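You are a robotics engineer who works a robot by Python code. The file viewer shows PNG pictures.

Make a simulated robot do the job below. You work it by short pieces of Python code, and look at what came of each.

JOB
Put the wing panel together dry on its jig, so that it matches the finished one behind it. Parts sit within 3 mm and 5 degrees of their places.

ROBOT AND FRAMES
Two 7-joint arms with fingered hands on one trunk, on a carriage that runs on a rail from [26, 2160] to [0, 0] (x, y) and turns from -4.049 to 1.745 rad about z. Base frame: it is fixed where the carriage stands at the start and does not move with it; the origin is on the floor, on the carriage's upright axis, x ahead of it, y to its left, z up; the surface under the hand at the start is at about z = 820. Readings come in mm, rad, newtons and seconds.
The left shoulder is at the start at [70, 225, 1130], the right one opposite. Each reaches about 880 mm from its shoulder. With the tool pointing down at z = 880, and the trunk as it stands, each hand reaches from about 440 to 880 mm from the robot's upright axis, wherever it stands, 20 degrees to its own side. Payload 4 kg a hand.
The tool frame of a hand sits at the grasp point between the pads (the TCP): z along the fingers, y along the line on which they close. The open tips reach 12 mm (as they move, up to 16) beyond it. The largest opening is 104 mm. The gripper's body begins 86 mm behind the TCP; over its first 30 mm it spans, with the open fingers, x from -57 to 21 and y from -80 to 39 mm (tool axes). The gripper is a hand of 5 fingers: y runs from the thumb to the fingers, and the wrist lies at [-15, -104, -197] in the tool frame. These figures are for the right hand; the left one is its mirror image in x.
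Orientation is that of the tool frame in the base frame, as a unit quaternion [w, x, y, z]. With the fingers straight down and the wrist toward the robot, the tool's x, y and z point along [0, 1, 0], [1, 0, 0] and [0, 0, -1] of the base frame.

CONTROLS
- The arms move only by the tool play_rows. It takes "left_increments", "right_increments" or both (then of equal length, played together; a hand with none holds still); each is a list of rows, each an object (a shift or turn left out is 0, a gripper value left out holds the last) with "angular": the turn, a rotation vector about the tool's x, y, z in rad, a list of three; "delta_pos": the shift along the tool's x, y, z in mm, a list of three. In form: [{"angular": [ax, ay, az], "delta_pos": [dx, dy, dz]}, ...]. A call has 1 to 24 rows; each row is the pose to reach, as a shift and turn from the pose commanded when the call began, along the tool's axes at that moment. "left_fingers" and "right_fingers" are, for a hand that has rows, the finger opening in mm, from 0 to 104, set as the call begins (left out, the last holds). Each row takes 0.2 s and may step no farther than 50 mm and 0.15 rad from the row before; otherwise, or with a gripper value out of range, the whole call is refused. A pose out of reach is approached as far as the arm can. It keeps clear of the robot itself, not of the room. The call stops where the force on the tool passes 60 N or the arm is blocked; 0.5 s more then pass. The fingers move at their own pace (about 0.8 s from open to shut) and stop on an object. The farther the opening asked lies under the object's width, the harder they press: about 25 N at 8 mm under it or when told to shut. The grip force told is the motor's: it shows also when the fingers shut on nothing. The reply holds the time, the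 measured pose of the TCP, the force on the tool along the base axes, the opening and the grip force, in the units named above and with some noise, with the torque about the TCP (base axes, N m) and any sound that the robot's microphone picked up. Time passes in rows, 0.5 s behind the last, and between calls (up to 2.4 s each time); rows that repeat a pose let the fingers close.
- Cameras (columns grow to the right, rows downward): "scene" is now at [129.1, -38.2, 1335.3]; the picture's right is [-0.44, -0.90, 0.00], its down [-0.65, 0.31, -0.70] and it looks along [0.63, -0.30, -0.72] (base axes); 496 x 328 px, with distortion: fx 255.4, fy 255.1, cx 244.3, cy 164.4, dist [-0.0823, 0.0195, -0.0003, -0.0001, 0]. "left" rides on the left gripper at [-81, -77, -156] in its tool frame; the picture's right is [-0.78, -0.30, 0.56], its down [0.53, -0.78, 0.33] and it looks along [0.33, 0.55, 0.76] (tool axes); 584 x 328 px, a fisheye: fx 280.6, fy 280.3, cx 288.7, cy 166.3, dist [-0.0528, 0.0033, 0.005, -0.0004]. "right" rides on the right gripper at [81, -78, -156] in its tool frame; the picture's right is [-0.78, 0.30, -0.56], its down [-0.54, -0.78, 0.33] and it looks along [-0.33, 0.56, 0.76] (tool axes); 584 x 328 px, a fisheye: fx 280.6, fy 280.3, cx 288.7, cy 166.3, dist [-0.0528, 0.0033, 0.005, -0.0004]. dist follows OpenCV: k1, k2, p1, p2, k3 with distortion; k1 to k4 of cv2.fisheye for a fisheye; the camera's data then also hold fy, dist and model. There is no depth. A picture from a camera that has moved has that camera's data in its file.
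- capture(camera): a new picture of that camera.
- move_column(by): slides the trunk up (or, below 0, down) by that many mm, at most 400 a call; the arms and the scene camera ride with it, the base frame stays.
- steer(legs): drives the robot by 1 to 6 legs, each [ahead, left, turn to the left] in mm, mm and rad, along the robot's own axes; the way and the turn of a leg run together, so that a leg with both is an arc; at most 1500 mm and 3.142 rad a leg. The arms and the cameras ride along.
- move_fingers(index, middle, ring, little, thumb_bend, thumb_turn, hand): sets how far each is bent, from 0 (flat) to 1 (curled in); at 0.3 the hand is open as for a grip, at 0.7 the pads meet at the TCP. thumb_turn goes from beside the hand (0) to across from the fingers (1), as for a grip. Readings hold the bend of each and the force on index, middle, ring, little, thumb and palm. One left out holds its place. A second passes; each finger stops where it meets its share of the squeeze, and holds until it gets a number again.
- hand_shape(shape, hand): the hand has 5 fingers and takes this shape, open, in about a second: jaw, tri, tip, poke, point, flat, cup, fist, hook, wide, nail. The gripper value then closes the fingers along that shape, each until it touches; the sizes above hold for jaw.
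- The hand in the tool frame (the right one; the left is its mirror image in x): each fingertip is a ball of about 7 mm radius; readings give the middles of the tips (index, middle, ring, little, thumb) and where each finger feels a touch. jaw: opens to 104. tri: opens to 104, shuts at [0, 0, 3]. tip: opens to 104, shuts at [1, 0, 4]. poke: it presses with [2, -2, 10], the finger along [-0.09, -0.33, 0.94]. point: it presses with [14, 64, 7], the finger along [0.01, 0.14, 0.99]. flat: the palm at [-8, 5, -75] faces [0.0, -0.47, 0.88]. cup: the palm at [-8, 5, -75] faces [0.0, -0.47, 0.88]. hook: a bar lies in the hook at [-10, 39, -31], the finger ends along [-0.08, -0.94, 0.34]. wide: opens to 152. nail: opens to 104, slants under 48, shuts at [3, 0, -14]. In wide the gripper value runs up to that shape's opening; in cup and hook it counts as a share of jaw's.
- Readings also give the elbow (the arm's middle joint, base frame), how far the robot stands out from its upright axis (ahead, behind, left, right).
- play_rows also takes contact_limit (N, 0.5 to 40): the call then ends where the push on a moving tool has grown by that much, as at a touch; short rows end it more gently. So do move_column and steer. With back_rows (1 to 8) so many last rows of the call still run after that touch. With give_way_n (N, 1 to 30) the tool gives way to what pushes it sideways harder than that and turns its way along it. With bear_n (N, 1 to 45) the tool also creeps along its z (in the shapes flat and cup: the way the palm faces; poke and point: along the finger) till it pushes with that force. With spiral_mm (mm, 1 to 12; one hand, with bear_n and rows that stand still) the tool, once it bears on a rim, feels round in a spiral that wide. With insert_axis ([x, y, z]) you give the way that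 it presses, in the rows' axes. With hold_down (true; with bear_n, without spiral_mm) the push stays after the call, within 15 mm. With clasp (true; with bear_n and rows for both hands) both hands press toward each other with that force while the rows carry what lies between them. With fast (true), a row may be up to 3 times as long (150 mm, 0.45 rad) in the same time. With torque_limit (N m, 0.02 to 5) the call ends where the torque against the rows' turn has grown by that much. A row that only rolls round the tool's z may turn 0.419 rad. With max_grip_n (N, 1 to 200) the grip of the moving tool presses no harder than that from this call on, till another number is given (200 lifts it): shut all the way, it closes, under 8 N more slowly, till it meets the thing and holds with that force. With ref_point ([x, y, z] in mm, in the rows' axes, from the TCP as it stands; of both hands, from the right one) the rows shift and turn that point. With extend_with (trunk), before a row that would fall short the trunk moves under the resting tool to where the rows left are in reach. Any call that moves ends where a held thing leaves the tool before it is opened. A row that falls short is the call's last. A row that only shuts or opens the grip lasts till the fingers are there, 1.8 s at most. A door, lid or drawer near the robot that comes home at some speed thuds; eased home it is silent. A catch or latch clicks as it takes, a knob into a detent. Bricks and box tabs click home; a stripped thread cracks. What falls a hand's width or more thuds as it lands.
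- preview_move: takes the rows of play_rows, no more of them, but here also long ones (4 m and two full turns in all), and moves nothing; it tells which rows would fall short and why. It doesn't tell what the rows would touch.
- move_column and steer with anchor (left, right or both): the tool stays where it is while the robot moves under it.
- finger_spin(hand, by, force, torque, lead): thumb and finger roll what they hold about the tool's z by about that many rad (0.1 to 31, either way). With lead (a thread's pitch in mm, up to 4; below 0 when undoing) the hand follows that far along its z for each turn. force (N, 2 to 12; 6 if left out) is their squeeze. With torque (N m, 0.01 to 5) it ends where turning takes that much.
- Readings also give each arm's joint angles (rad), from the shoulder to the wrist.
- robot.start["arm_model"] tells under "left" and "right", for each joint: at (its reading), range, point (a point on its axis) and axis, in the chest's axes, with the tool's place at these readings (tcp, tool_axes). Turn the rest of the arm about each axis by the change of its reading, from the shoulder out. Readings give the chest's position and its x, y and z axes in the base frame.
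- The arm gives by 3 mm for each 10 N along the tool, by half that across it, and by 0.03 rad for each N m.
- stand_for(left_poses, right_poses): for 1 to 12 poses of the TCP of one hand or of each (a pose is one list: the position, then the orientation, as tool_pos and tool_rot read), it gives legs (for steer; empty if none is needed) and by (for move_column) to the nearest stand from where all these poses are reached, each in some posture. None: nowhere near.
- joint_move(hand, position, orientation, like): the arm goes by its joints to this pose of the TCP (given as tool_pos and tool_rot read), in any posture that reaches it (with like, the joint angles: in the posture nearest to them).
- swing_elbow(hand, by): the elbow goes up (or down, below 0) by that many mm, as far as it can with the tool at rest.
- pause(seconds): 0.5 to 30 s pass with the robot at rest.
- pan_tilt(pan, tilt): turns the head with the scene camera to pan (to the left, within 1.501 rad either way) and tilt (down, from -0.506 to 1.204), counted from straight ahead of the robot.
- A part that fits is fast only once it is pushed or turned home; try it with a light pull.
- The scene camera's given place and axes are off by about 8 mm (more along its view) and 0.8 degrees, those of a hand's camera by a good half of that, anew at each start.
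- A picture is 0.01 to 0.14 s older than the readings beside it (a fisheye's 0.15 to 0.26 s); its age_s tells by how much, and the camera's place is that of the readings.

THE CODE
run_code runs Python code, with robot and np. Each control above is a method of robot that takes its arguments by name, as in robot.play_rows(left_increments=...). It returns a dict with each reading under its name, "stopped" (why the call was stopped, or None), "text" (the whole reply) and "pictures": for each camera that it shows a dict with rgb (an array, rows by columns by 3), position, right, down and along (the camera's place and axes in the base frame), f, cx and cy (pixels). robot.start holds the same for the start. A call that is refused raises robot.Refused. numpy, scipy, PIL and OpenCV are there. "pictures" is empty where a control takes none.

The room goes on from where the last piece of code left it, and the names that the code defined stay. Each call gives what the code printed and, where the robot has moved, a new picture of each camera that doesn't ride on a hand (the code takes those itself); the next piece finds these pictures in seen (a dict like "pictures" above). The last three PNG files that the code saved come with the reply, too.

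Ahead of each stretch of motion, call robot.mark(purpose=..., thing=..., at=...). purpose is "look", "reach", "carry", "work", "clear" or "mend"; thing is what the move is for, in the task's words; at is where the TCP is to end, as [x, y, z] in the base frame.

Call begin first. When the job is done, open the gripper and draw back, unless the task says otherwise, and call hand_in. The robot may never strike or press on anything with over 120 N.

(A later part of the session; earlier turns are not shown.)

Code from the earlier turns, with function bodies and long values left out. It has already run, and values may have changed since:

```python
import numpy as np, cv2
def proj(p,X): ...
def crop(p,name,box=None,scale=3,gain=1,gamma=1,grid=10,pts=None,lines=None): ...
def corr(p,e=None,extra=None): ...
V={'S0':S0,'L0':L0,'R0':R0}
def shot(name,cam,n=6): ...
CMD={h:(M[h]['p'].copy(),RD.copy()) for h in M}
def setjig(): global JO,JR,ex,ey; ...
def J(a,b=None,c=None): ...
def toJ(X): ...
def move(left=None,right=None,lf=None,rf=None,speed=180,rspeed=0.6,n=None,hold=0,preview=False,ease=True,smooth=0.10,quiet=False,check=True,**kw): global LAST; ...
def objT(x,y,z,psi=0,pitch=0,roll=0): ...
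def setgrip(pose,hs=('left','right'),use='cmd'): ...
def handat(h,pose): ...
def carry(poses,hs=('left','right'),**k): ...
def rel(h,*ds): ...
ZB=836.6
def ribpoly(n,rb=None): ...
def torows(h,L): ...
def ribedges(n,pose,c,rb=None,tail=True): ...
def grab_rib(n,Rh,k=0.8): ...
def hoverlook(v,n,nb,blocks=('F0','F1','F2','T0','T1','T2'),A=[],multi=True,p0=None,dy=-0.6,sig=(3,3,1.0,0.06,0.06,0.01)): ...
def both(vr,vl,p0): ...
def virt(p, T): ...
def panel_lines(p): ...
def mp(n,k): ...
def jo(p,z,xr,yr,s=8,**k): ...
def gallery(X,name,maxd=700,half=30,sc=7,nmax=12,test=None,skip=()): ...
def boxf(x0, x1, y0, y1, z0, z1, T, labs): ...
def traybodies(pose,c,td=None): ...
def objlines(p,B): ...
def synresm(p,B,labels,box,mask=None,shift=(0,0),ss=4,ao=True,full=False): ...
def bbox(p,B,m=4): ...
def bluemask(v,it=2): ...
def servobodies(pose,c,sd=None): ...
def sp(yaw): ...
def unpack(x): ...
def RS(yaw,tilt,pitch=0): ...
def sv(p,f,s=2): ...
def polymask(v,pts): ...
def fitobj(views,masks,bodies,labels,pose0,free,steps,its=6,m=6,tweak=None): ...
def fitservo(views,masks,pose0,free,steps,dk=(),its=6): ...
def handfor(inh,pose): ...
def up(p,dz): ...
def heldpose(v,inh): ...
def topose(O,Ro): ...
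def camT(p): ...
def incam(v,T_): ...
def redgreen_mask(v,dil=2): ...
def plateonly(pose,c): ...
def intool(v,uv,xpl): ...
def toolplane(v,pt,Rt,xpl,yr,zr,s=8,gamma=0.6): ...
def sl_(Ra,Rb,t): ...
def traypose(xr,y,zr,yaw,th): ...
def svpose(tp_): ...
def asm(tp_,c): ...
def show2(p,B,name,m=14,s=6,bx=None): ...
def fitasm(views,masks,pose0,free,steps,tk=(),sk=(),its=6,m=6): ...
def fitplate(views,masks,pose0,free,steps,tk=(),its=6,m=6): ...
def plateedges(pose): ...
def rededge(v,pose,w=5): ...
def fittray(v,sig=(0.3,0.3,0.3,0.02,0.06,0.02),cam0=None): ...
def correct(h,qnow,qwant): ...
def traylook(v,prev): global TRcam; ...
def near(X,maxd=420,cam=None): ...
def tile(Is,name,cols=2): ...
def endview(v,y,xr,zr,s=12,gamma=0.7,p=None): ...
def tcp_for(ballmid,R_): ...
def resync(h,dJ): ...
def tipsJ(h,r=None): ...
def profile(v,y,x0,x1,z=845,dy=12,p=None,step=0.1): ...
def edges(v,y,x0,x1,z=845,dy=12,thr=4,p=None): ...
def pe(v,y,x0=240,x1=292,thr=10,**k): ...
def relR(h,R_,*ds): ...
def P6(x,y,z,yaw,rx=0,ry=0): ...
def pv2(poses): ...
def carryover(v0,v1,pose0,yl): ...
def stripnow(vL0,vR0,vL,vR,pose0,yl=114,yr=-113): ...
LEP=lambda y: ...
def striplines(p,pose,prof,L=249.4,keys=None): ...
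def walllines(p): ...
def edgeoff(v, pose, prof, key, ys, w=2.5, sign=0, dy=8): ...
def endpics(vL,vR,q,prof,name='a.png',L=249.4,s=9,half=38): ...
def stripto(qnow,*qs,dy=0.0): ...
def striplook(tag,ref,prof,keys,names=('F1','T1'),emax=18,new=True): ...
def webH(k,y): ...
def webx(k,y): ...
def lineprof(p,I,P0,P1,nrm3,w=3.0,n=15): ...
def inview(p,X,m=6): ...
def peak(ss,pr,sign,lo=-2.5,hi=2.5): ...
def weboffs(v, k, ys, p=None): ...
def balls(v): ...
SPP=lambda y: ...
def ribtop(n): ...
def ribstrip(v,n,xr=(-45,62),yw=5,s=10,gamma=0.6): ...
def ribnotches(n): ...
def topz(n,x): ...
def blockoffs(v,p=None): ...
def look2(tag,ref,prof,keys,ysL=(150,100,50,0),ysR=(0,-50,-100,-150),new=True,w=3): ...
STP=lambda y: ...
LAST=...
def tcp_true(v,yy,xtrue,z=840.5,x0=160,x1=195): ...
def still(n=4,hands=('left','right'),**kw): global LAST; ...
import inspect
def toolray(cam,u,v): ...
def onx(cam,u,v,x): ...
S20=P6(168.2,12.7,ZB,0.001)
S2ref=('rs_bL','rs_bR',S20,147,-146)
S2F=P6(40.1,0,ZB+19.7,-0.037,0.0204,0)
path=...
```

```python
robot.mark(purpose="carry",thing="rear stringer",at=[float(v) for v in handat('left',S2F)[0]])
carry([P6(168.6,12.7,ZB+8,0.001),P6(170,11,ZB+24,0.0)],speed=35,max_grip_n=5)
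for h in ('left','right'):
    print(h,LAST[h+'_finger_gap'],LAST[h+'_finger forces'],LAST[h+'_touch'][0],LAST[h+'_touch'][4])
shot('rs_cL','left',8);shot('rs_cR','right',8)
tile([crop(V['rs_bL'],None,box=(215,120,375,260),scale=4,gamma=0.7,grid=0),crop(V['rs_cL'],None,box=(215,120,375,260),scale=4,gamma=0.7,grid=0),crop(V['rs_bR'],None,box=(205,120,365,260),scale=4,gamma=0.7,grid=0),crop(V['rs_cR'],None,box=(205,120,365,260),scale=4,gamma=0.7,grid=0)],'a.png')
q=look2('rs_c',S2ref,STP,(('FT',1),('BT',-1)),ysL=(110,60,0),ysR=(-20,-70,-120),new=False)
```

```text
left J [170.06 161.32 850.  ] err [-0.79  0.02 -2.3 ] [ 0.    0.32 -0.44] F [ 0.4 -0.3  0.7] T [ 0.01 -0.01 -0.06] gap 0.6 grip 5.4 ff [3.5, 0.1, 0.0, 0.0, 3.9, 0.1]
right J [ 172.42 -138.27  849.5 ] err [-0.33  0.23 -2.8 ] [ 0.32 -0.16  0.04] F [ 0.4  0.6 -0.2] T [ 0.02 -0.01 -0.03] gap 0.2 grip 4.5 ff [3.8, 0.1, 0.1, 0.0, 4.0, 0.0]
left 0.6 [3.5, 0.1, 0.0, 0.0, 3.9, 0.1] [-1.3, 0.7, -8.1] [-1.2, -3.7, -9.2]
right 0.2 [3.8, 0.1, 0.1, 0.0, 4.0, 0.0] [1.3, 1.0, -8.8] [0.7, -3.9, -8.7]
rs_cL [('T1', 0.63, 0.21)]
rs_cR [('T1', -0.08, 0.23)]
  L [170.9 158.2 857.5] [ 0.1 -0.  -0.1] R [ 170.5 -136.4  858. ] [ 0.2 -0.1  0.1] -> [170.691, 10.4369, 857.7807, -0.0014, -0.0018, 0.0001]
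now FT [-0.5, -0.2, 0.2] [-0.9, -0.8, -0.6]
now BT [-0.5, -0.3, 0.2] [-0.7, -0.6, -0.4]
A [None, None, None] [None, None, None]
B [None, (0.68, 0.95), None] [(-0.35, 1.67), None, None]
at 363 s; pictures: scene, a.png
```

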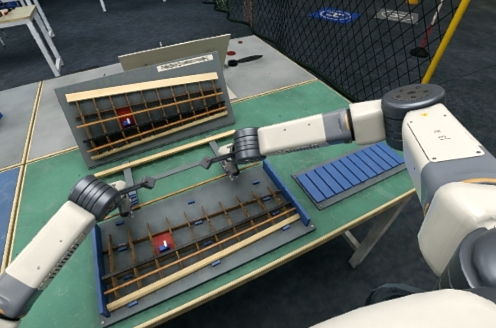

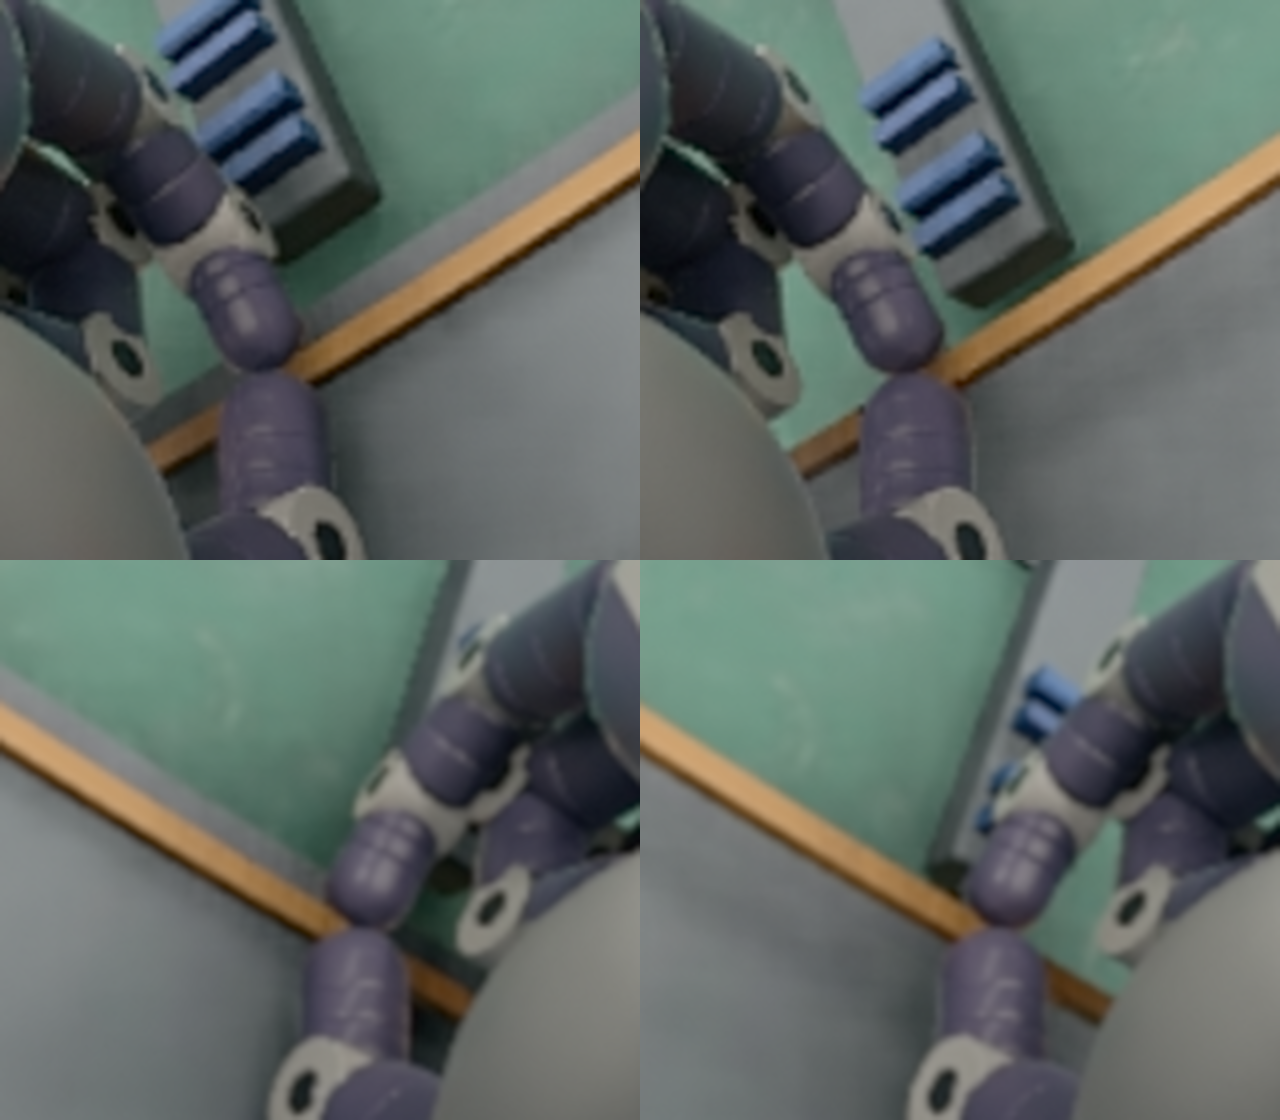

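```python
resync('left',(-0.5,0,-2.3));resync('right',(-0.3,0,-2.8))
qn=P6(170.2,10.4,857.8,-0.0014,-0.0018,0)
setgrip(qn)
path=[P6(169,8,ZB+42,0.0,0.008),P6(120,5,ZB+47,-0.015,0.018),P6(44,3,ZB+43,-0.036,0.03),P6(40.1,3,870.8,-0.037,0.026)]
carry(path,speed=90,contact_limit=None) if False else carry(path,speed=90)
for h in ('left','right'):
    print(h,LAST[h+'_finger_gap'],LAST[h+'_finger forces'],LAST[h+'_touch'][0],LAST[h+'_touch'][4])
q=look2('rs_d',S2ref,STP,(('FT',1),('BT',-1)),ysL=(110,60,0),ysR=(-20,-70,-120))
endpics('rs_dL','rs_dR',q,STP,'c.png',L=248.8)
sv(V['rs_dL'],'a.png');sv(V['rs_dR'],'b.png')
```

```text
left J [ 46.53 155.21 870.5 ] err [0.9  1.25 3.3 ] [-0.2   0.62 -0.58] F [ 0.3  1.5 -0.3] T [-0.01  0.02  0.05] gap 0.3 grip 5.0 ff [3.3, 0.0, 0.0, 0.0, 3.4, 0.0]
right J [  38.02 -146.74  858.4 ] err [ 0.96 -1.14  0.04] [0.2  0.2  0.22] F [-0.5 -1.7  0.3] T [ 0.01 -0.01  0.  ] gap 0.2 grip 5.2 ff [3.8, 0.0, 0.0, 0.0, 4.3, 0.0]
left 0.3 [3.3, 0.0, 0.0, 0.0, 3.4, 0.0] [-0.9, -0.2, -8.8] [-0.3, -3.7, -8.3]
right 0.2 [3.8, 0.0, 0.0, 0.0, 4.3, 0.0] [0.4, 0.0, -7.6] [1.2, -4.6, -8.5]
rs_dL [('A0', 0.1, 0.1), ('A1', 0.67, 0.1), ('B0', 0.67, 0.55), ('T1', -0.61, 0.92)]
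rs_dR [('A1', 0.81, 0.15), ('A2', 0.78, 0.15), ('T1', -0.53, 0.97)]
  L [ 46.8 152.2 877.1] [-2.   1.3  0.3] R [  37.1 -143.9  867.7] [-1.7  1.4  0.4] -> [41.9462, 3.6034, 872.3715, -0.0325, 0.0316, 0.0063]
now FT [-1.8, -1.8, -1.7] [-1.6, -1.9, -2.2]
now BT [-1.5, -1.4, -1.4] [-1.1, -1.4, -1.6]
A [(-0.22, None), (-0.06, 0.02), (0.27, -0.36)] [(0.65, 1.19), (0.63, None), (0.86, None)]
B [(0.37, 0.5), (0.58, 0.68), (0.76, 0.86)] [(0.88, 1.11), (0.83, 0.99), (0.77, 0.97)]
at 365 s; pictures: scene, c.png, a.png, b.png
```

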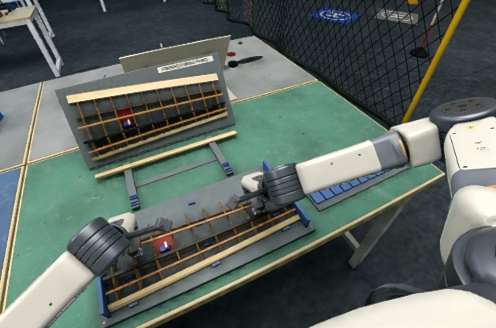

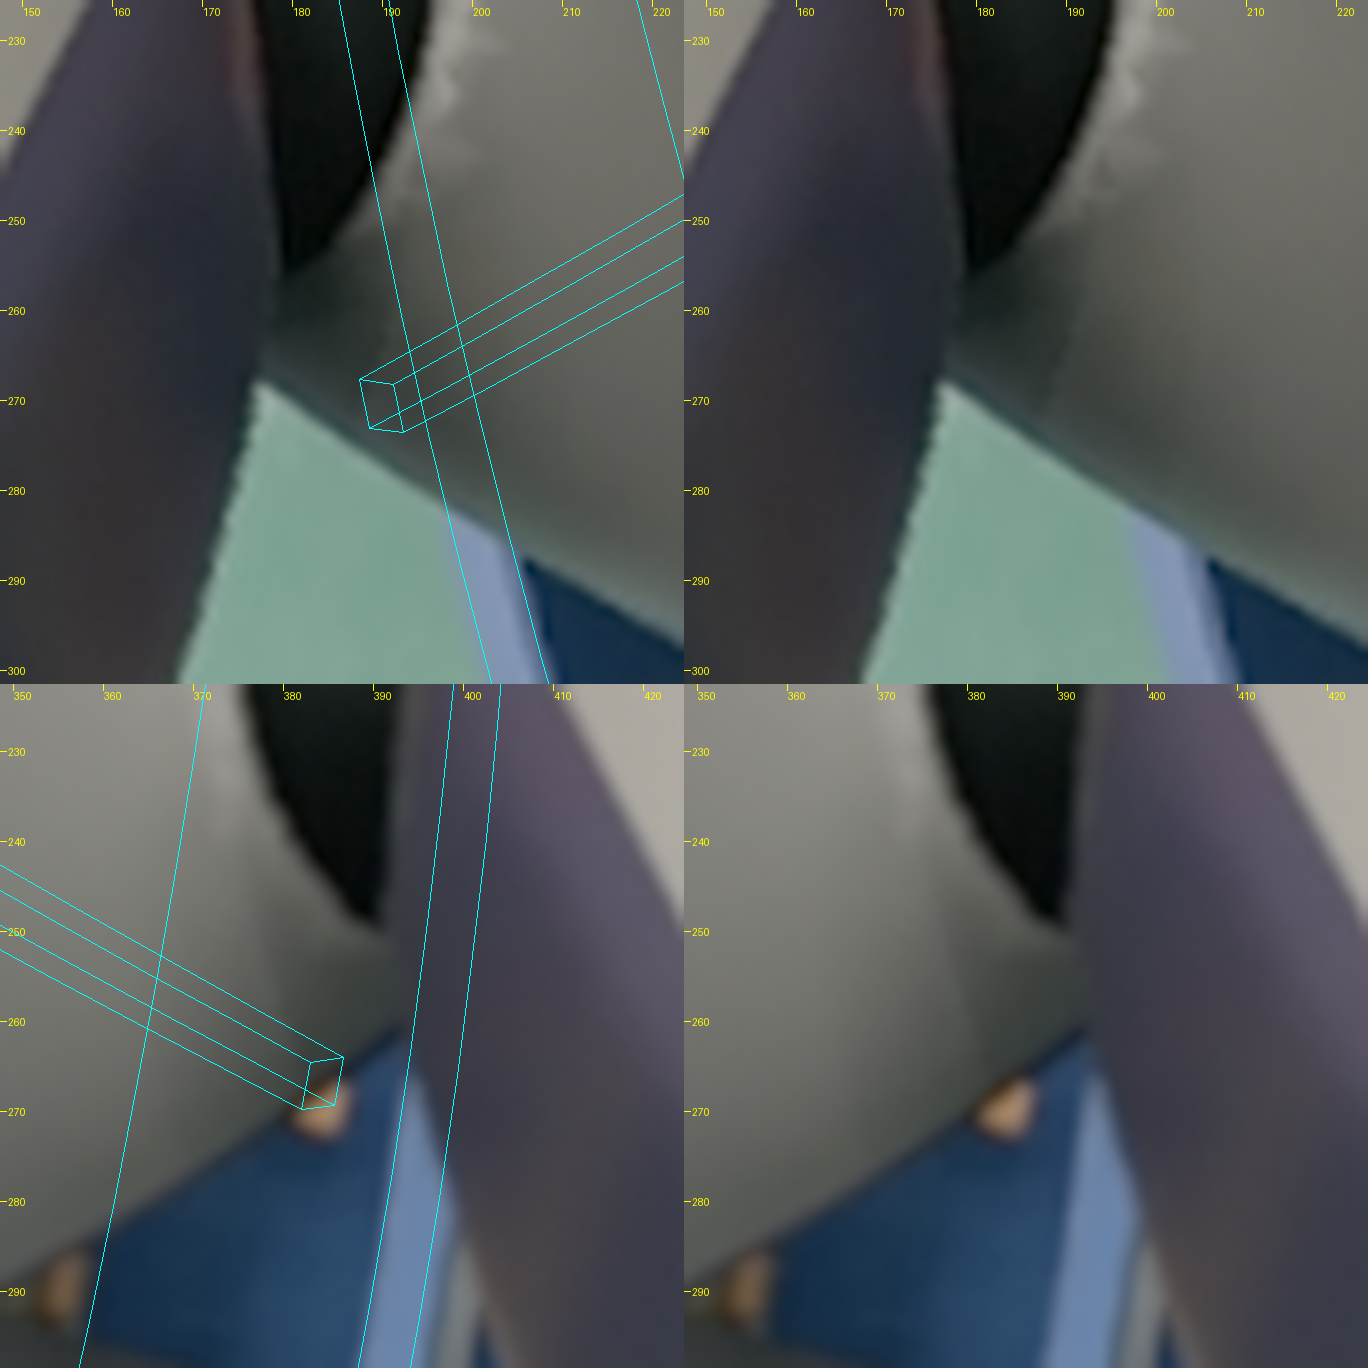

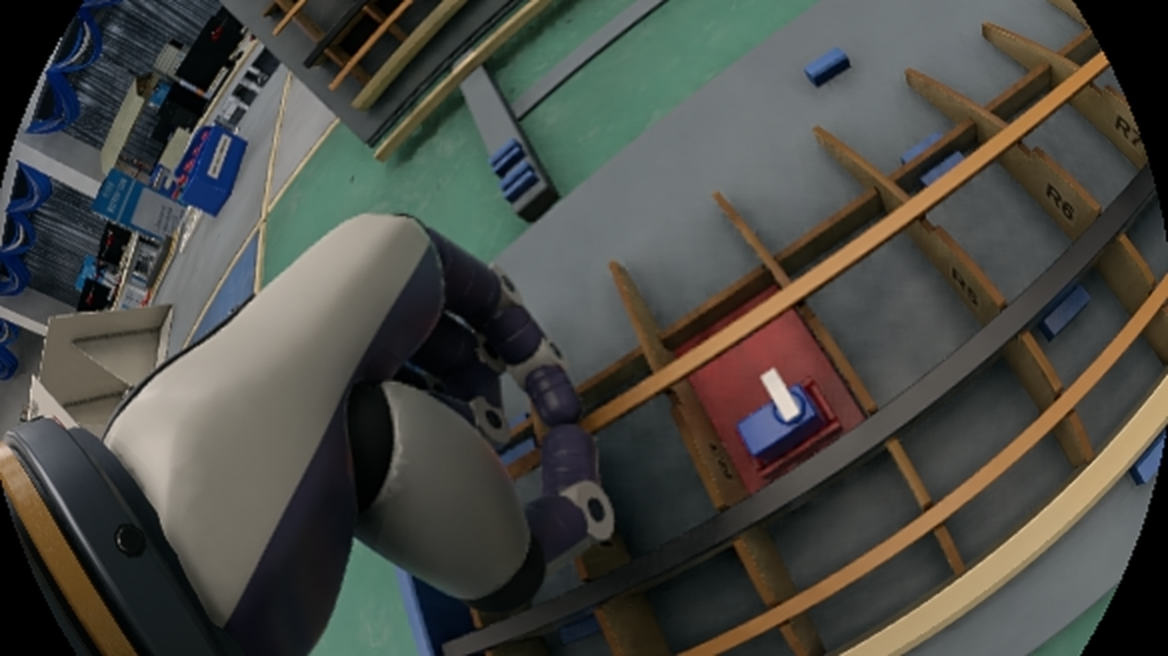

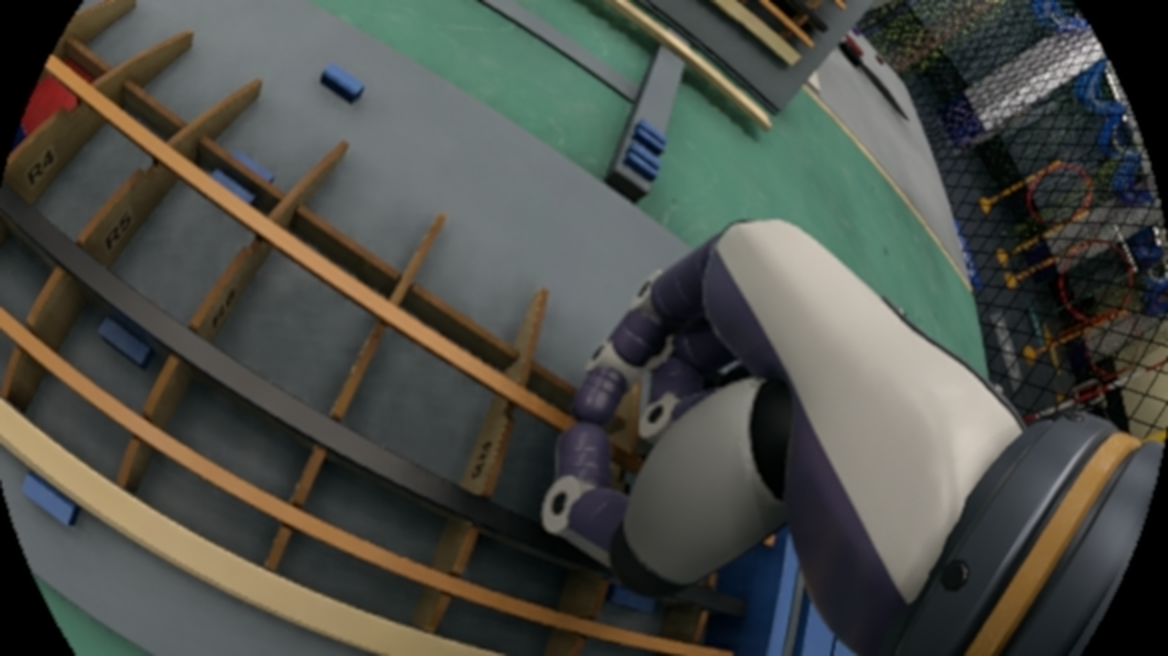

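```python
qn=P6(39.75,3.6,872.4,-0.0335,0.0316,0)
move(**stripto(qn,P6(40.2,-1.2,869.0,-0.037,0.025,0),dy=-0.8),speed=4,contact_limit=1.8,ease=False)
print(LAST['stopped'])
q=look2('rs_e',S2ref,STP,(('FT',1),('BT',-1)),ysL=(110,60,0),ysR=(-20,-70,-120))
endpics('rs_eL','rs_eR',q,STP,'c.png',L=248.8)
```

```text
STOPPED: stopped in row 8 (right hand): the force on the tool changed by as much as was asked; the commanded pose now lies on the row's line, as far along as the tool got
left J [ 46.89 151.11 864.2 ] err [0.57 0.02 0.11] [-0.16  0.53 -0.44] F [ 0.4  2.9 -0.1] T [ 0.01 -0.02  0.01] gap 0.2 grip 4.6 ff [3.2, 0.1, 0.1, 0.0, 3.2, 0.1]
right J [  37.76 -149.44  857.2 ] err [ 0.75 -0.18  0.39] [-0.14 -0.04 -0.06] F [-0.4  0.6  0.1] T [0.01 0.03 0.  ] gap 0.2 grip 5.2 ff [4.2, 0.0, 0.0, 0.0, 4.8, 0.0]
stopped in row 8 (right hand): the force on the tool changed by as much as was asked; the commanded pose now lies on the row's line, as far along as the tool got
rs_eL [('A1', 0.4, 0.1), ('B0', 0.15, 0.56), ('B1', 0.85, 0.5), ('T1', -0.91, 0.94)]
rs_eR [('A1', -0.8, 0.16), ('A2', -0.87, 0.16), ('B1', 0.77, 0.56), ('T1', -1.68, 1.0)]
  L [ 46.9 148.2 872.2] [-2.1  1.2  0.3] R [  34.8 -146.8  865.6] [-2.2  0.9  0.2] -> [40.8295, 0.16, 868.884, -0.0412, 0.0221, 0.0043]
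now FT [-1.8, -1.6, -1.2] [-2.2, -2.1, -2.0]
now BT [-1.5, -1.3, -1.0] [-1.7, -1.6, -1.5]
A [(-0.31, 0.98), (-0.2, -0.29), (0.05, 1.17)] [(-0.86, None), (-0.9, None), (-0.69, -1.67)]
B [(0.36, 0.48), (0.4, 0.56), (0.56, 0.62)] [(-0.51, -0.3), (-0.61, -0.4), (-0.71, -0.49)]
at 367 s; pictures: scene, c.png
```

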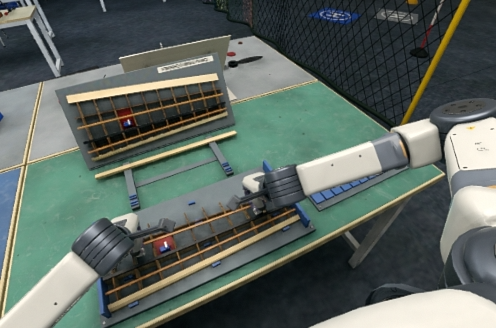

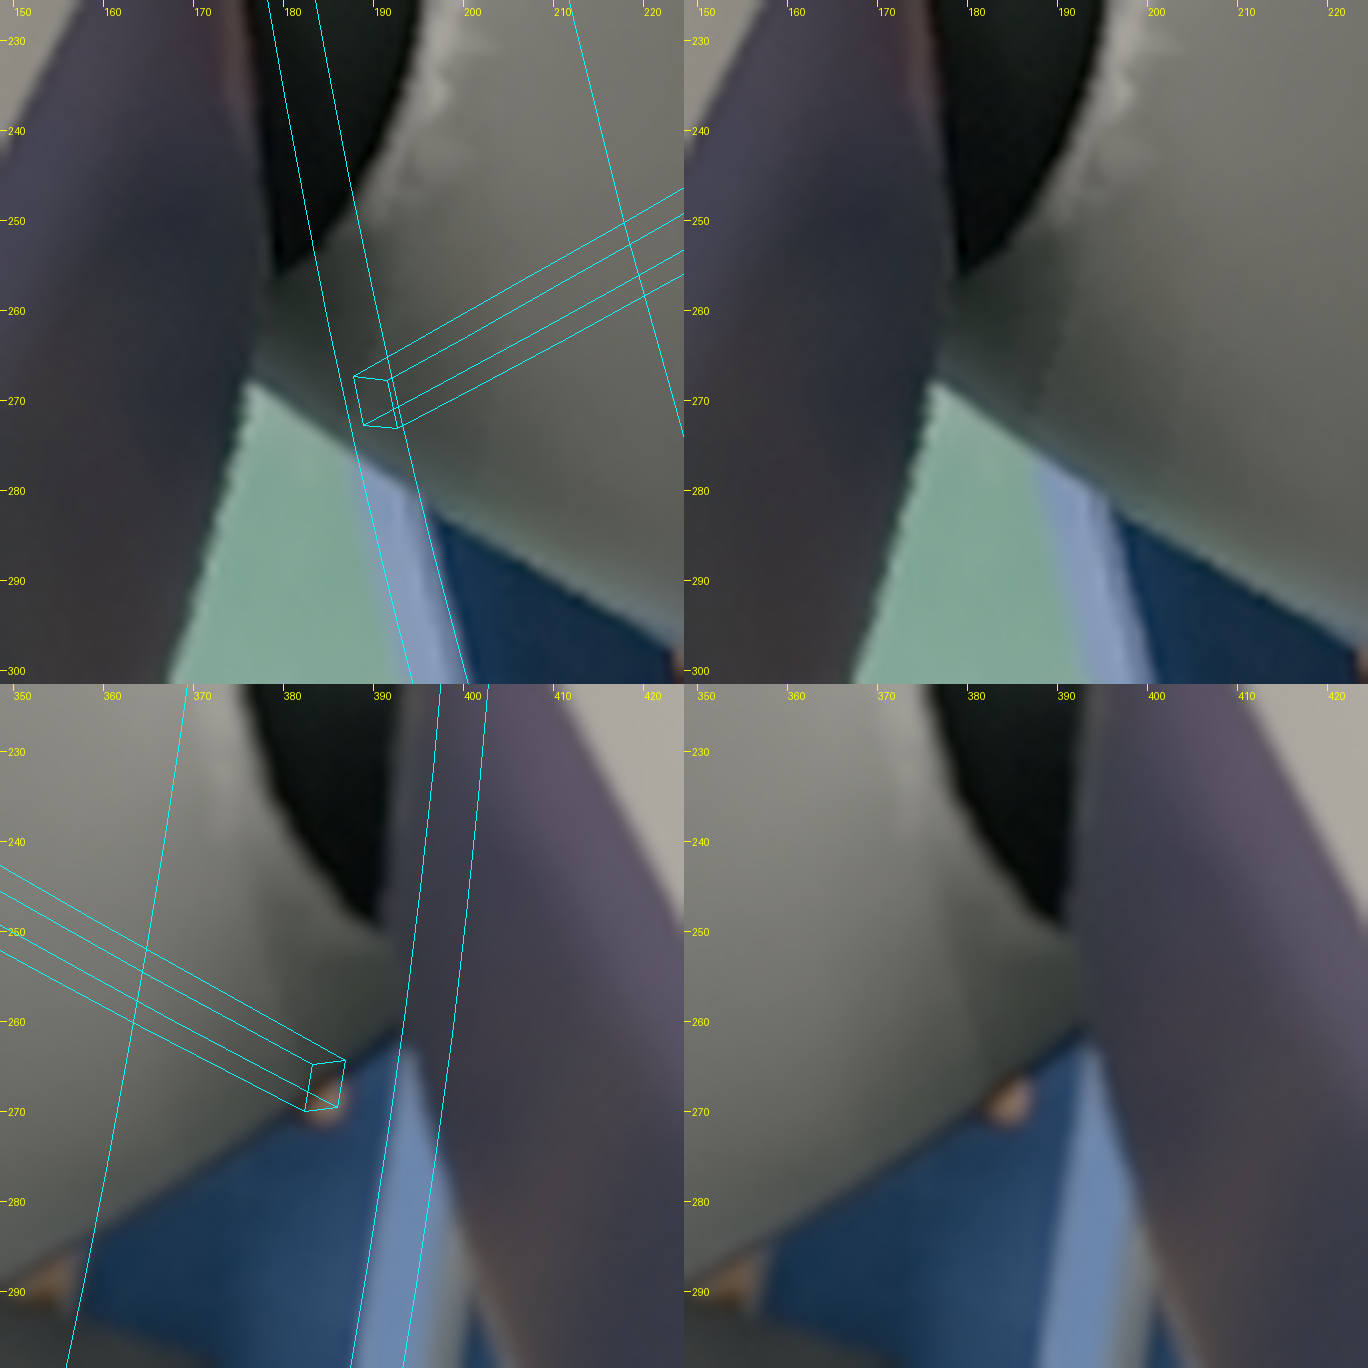

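```python
from PIL import Image, ImageDraw
def sideview(v,y,xr,zr,s=14,gamma=0.7):
    p=corr(V[v]);xs=np.arange(xr[0],xr[1],1/s);zs=np.arange(zr[1],zr[0],-1/s)
    X,Z=np.meshgrid(xs,zs);P_=J(0,0,0)+np.stack([X,np.full_like(X,y),Z+ZB],-1).reshape(-1,3)@JR.T
    uv=proj(p,P_).reshape(X.shape+(2,)).astype(np.float32)
    I=cv2.remap(np.asarray(p['rgb']),uv[...,0],uv[...,1],cv2.INTER_CUBIC).astype(float)/255
    I=Image.fromarray((np.clip(I,0,1)**gamma*255).astype(np.uint8));D=ImageDraw.Draw(I)
    for x in range(int(np.ceil(xr[0])),int(xr[1])+1):
        u=(x-xr[0])*s;D.line([u,0,u,10 if x%5==0 else 4],fill=(255,255,0))
        if x%5==0:D.text((u-6,11),str(x),fill=(255,255,0))
    for z in range(int(np.ceil(zr[0])),int(zr[1])+1):
        w=(zr[1]-z)*s;D.line([0,w,10 if z%5==0 else 4,w],fill=(255,255,0))
        if z%5==0:D.text((12,w-5),str(z),fill=(255,255,0))
    return I
print(J(0,0,0),J(10,0,900))
Is=[]
for v,n,sg in (('rs_eL',5,1),('rs_eL',6,1),('rs_eR',5,-1),('rs_eR',6,-1)):
    y=225-50*(n-1)+sg*2
    I=sideview(v,y,(18,62),(10,42));D=ImageDraw.Draw(I)
    P_=[((a-18)*14,(42-b)*14) for a,b in ribpoly(n)];D.line(P_,fill=(0,255,255));D.text((300,430),v+' rib %d'%n)
    Is.append(I)
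tile(Is,'a.png')
```

```text
[439.42 -74.74   0.  ] [449.42 -74.88 900.  ]
at 367 s; pictures: a.png
```

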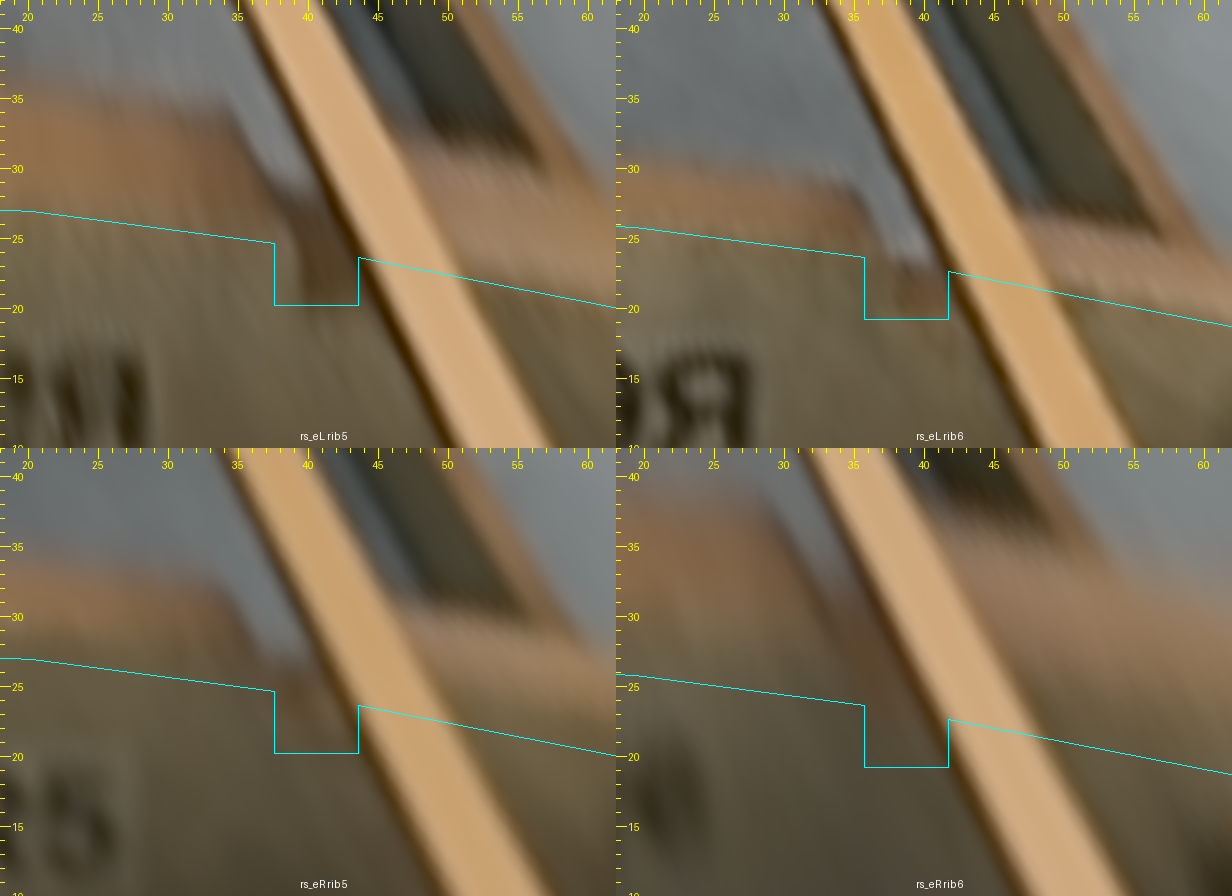

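```python
qn=P6(39.4,0.0,868.9,-0.0378,0.0221,0)
move(**stripto(qn,P6(40.2,0.7,867.0,-0.037,0.021,0),P6(40.4,0.7,862.6,-0.037,0.0204,0),dy=-0.3),speed=7,contact_limit=3.5,ease=False)
print(LAST['stopped'])
q=look2('rs_f',S2ref,STP,(('FT',1),('BT',-1)),ysL=(110,60,0),ysR=(-20,-70,-120))
def notchviews(tag,pairs=(('L',5,1),('L',6,1),('R',5,-1),('R',6,-1)),name='a.png'):
    Is=[]
    for s_,n,sg in pairs:
        v=tag+s_;y=225-50*(n-1)+sg*2
        I=sideview(v,y,(18,62),(10,42));D=ImageDraw.Draw(I)
        P_=[((a-18)*14,(42-b)*14) for a,b in ribpoly(n)];D.line(P_,fill=(0,255,255));D.text((300,430),v+' rib %d'%n)
        Is.append(I)
    tile(Is,name)
notchviews('rs_f')
```

```text
left J [ 47.65 153.72 858.5 ] err [0.46 1.64 0.96] [ 0.18  0.44 -0.48] F [-0.2  0.2 -0.6] T [ 0.01 -0.02 -0.03] gap 0.2 grip 5.3 ff [0.0, 0.1, 0.0, 0.1, 0.0, 0.0]
right J [  38.96 -149.53  850.5 ] err [ 0.83 -0.64 -0.26] [-0.04 -0.04 -0.11] F [-0.6  2.   0.7] T [-0.04  0.    0.02] gap 0.2 grip 5.2 ff [4.1, 0.1, 0.0, 0.0, 5.2, 0.1]
None
rs_fL [('A1', -0.81, 0.11), ('B1', -1.39, 0.52)]
rs_fR [('A1', 0.29, 0.16), ('A2', 0.16, 0.16), ('B1', 0.24, 0.56), ('T1', -0.34, 1.02)]
  L [ 46.8 149.6 865.9] [-2.1  1.3  0.2] R [  36.8 -146.1  860.4] [-2.2  0.9  0.2] -> [41.8044, 1.244, 863.156, -0.0337, 0.0185, 0.0034]
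now FT [-2.7, -2.8, -2.8] [-1.7, -1.9, -2.1]
now BT [-2.7, -2.7, -2.7] [-1.1, -1.3, -1.5]
A [(-1.55, 1.0), (-1.43, None), (-1.23, None)] [(0.24, 1.08), (0.2, 1.1), (0.43, 1.86)]
B [(-1.25, -1.16), (-1.24, -1.08), (-1.13, -1.11)] [(0.74, 0.95), (0.53, 0.8), (0.5, 0.72)]
at 369 s; pictures: scene, a.png
```

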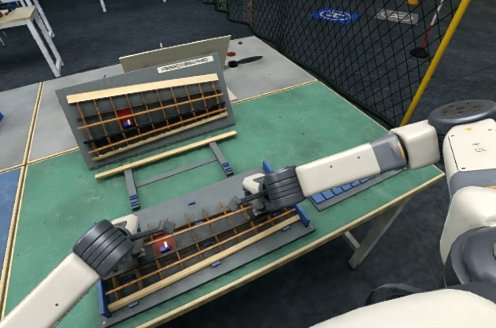

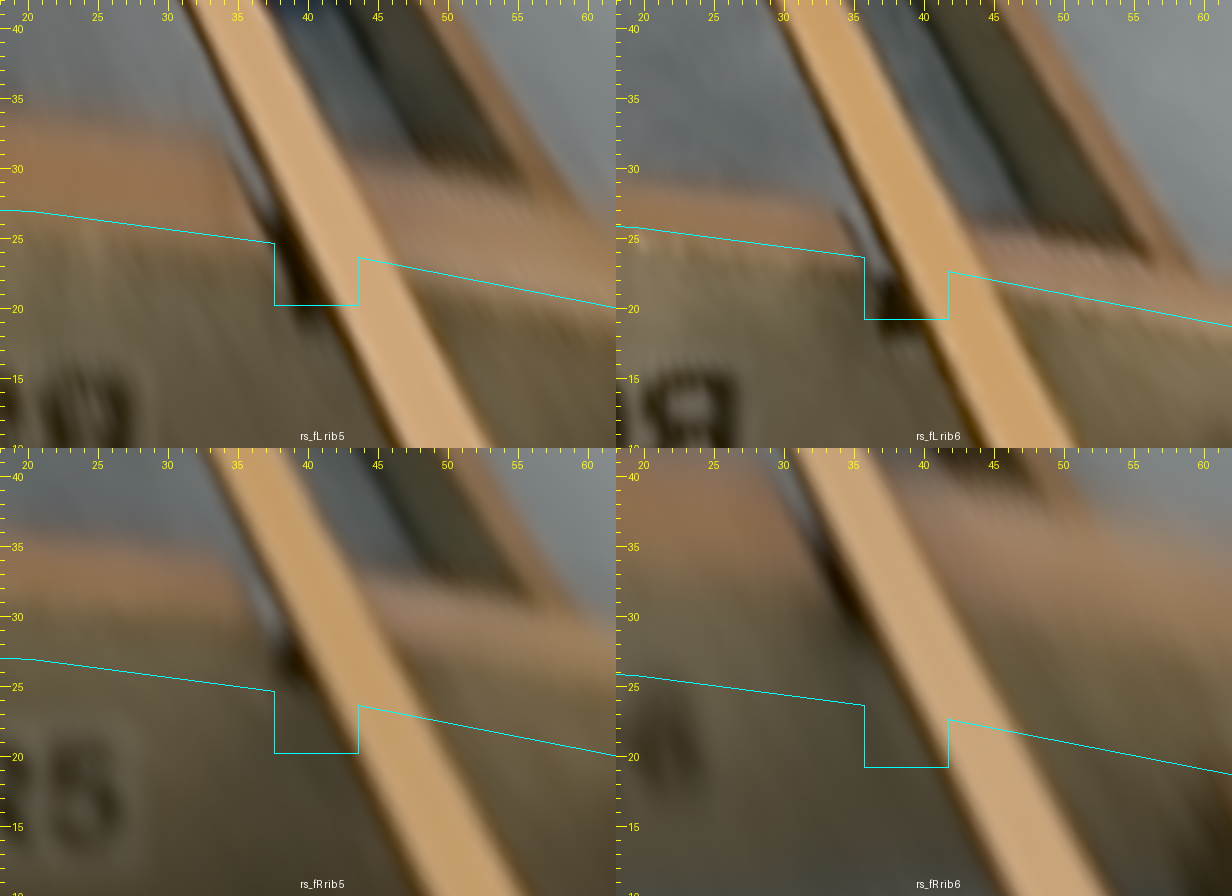

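```python
tile([crop(V['rs_eL'],None,box=(225,150,345,260),scale=6,gamma=0.7,grid=0),crop(V['rs_fL'],None,box=(225,150,345,260),scale=6,gamma=0.7,grid=0),crop(V['rs_eR'],None,box=(235,150,355,260),scale=6,gamma=0.7,grid=0),crop(V['rs_fR'],None,box=(235,150,355,260),scale=6,gamma=0.7,grid=0)],'a.png')
sv(V['rs_fL'],'b.png')
for h in ('left','right'):
    print(h,LAST[h+'_finger_gap'],LAST[h+'_finger forces'],LAST[h+'_touch'],LAST[h+'_fingertips'][0],LAST[h+'_fingertips'][4])
print(LAST['text'][:300])
```

```text
Traceback (most recent call last):
  File "code269", line 4, in <module>
    print(h,LAST[h+'_finger_gap'],LAST[h+'_finger forces'],LAST[h+'_touch'],LAST[h+'_fingertips'][0],LAST[h+'_fingertips'][4])
                                                           ~~~~^^^^^^^^^^^^
KeyError: 'left_touch'
at 369 s; pictures: a.png, b.png
```

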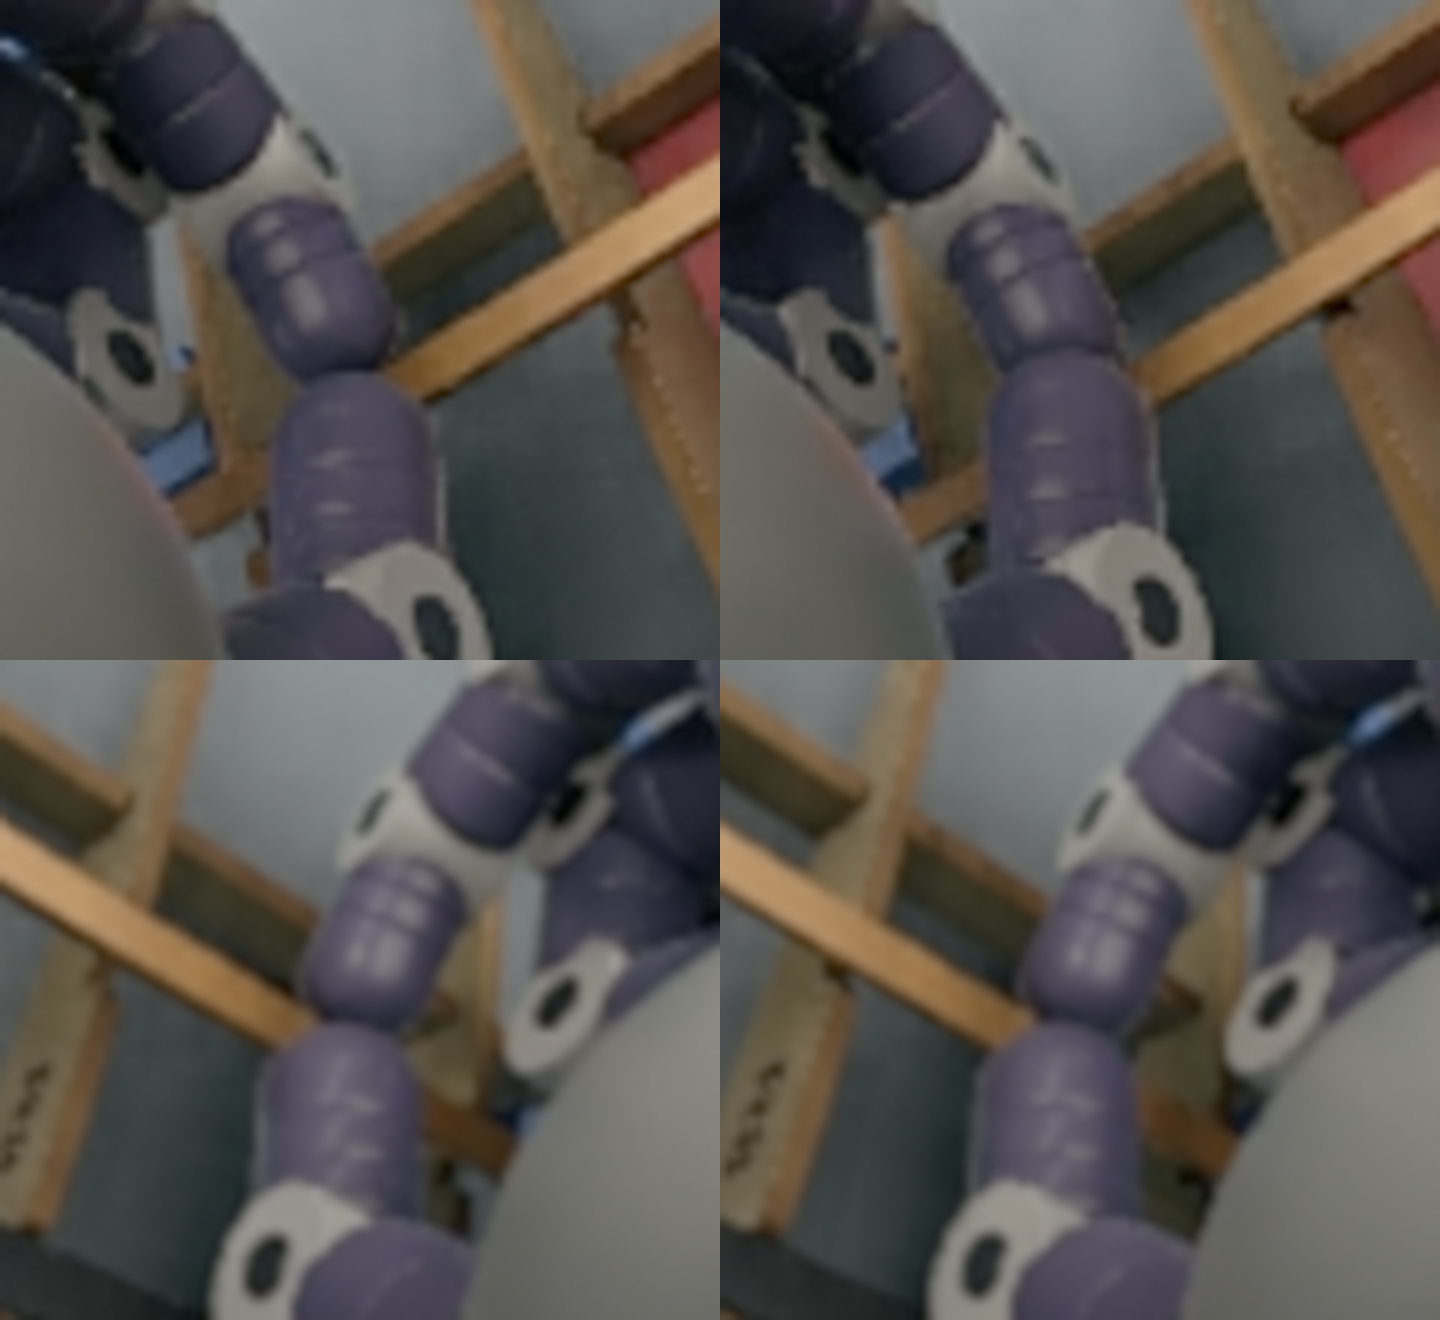

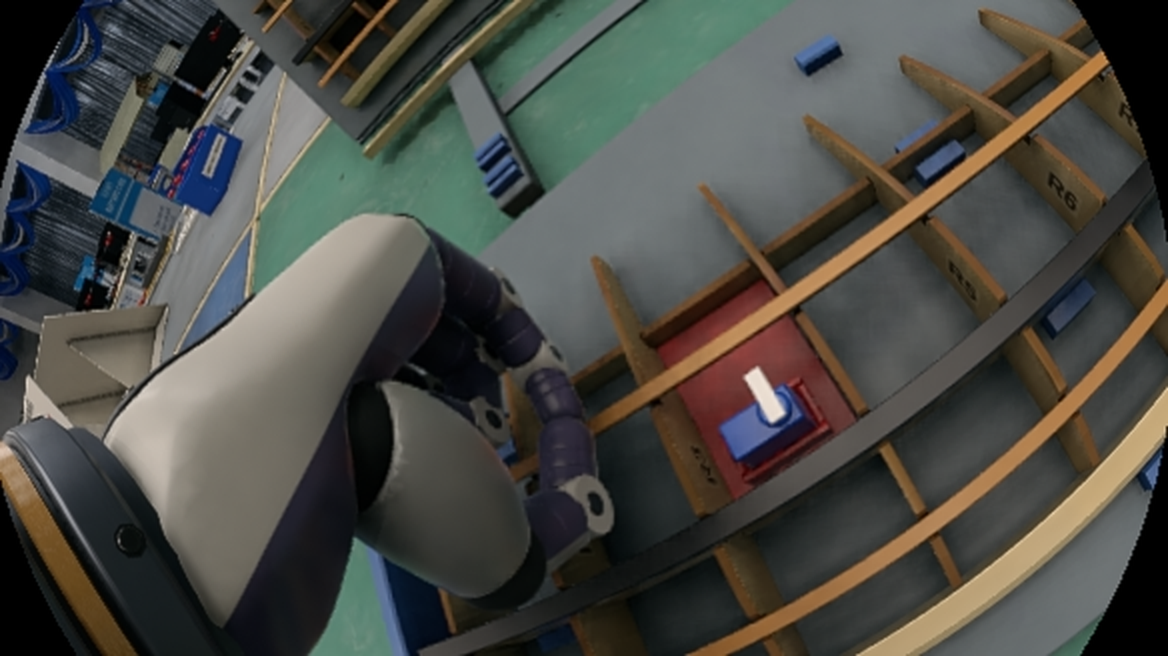

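```python
move(left=rel('left',(0.3,-0.6,-7.0)),right=rel('right',(0.3,0.7,-7.0)),speed=6,contact_limit=2.2,ease=False)
print(LAST['stopped'])
for h in ('left','right'):
    print(h,LAST[h+'_finger_gap'],LAST[h+'_finger forces'],LAST.get(h+'_touch'))
q=look2('rs_g',S2ref,STP,(('FT',1),('BT',-1)),ysL=(110,60,0),ysR=(-20,-70,-120))
notchviews('rs_g')
tile([crop(V['rs_gL'],None,box=(225,120,405,260),scale=4,gamma=0.7,grid=0),crop(V['rs_gL'],None,box=(380,20,560,160),scale=4,gamma=0.7,grid=0),crop(V['rs_gR'],None,box=(20,20,200,160),scale=4,gamma=0.7,grid=0),crop(V['rs_gR'],None,box=(175,120,355,260),scale=4,gamma=0.7,grid=0)],'b.png')
```

```text
STOPPED: stopped in row 6 (left hand): the force on the tool changed by as much as was asked; the commanded pose now lies on the row's line, as far along as the tool got
left J [ 48.56 152.83 854.2 ] err [1.22 1.05 0.16] [ 0.1   0.52 -0.56] F [-0.6  0.6 -0.3] T [ 0.01  0.02 -0.02] gap 0.2 grip 5.2 ff [0.1, 0.0, 0.0, 0.0, 0.0, 0.1]
right J [  36.76 -149.36  846.7 ] err [-1.54 -0.86 -0.15] [-0.04 -0.04 -0.11] F [0.3 0.  0. ] T [ 0.02 -0.02  0.  ] gap 0.2 grip 4.7 ff [4.0, 0.0, 0.0, 0.0, 4.0, 0.0]
stopped in row 6 (left hand): the force on the tool changed by as much as was asked; the commanded pose now lies on the row's line, as far along as the tool got
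left 0.2 [0.1, 0.0, 0.0, 0.0, 0.0, 0.1] None
right 0.2 [4.0, 0.0, 0.0, 0.0, 4.0, 0.0] [[1.9, 0.4, -8.9], None, None, None, [0.2, -4.0, -8.0]]
rs_gL [('A1', -1.19, 0.11), ('B1', -1.33, 0.53), ('T1', -2.44, 1.0)]
rs_gR [('A1', 1.23, 0.16), ('A2', 1.35, 0.16), ('B1', 1.25, 0.58), ('T1', 0.37, 1.05)]
  L [ 47.1 149.5 862.1] [-2.1  1.4  0.3] R [  38.  -147.1  854.8] [-2.1  0.9  0.1] -> [42.541, 0.7045, 858.4666, -0.0305, 0.0247, 0.0042]
now FT [-2.8, -2.8, -2.8] [-0.9, -1.0, -1.0]
now BT [2.5, 1.0, -2.7] [-0.7, -0.8, -0.8]
A [(-1.81, 0.4), (-1.81, None), (-1.72, None)] [(1.02, 2.47), (0.91, 0.93), (1.04, None)]
B [(-1.03, -1.02), (-1.07, -0.93), (-1.04, -0.96)] [(1.66, 1.79), (1.62, 1.79), (1.63, 1.77)]
at 371 s; pictures: scene, a.png, b.png
```

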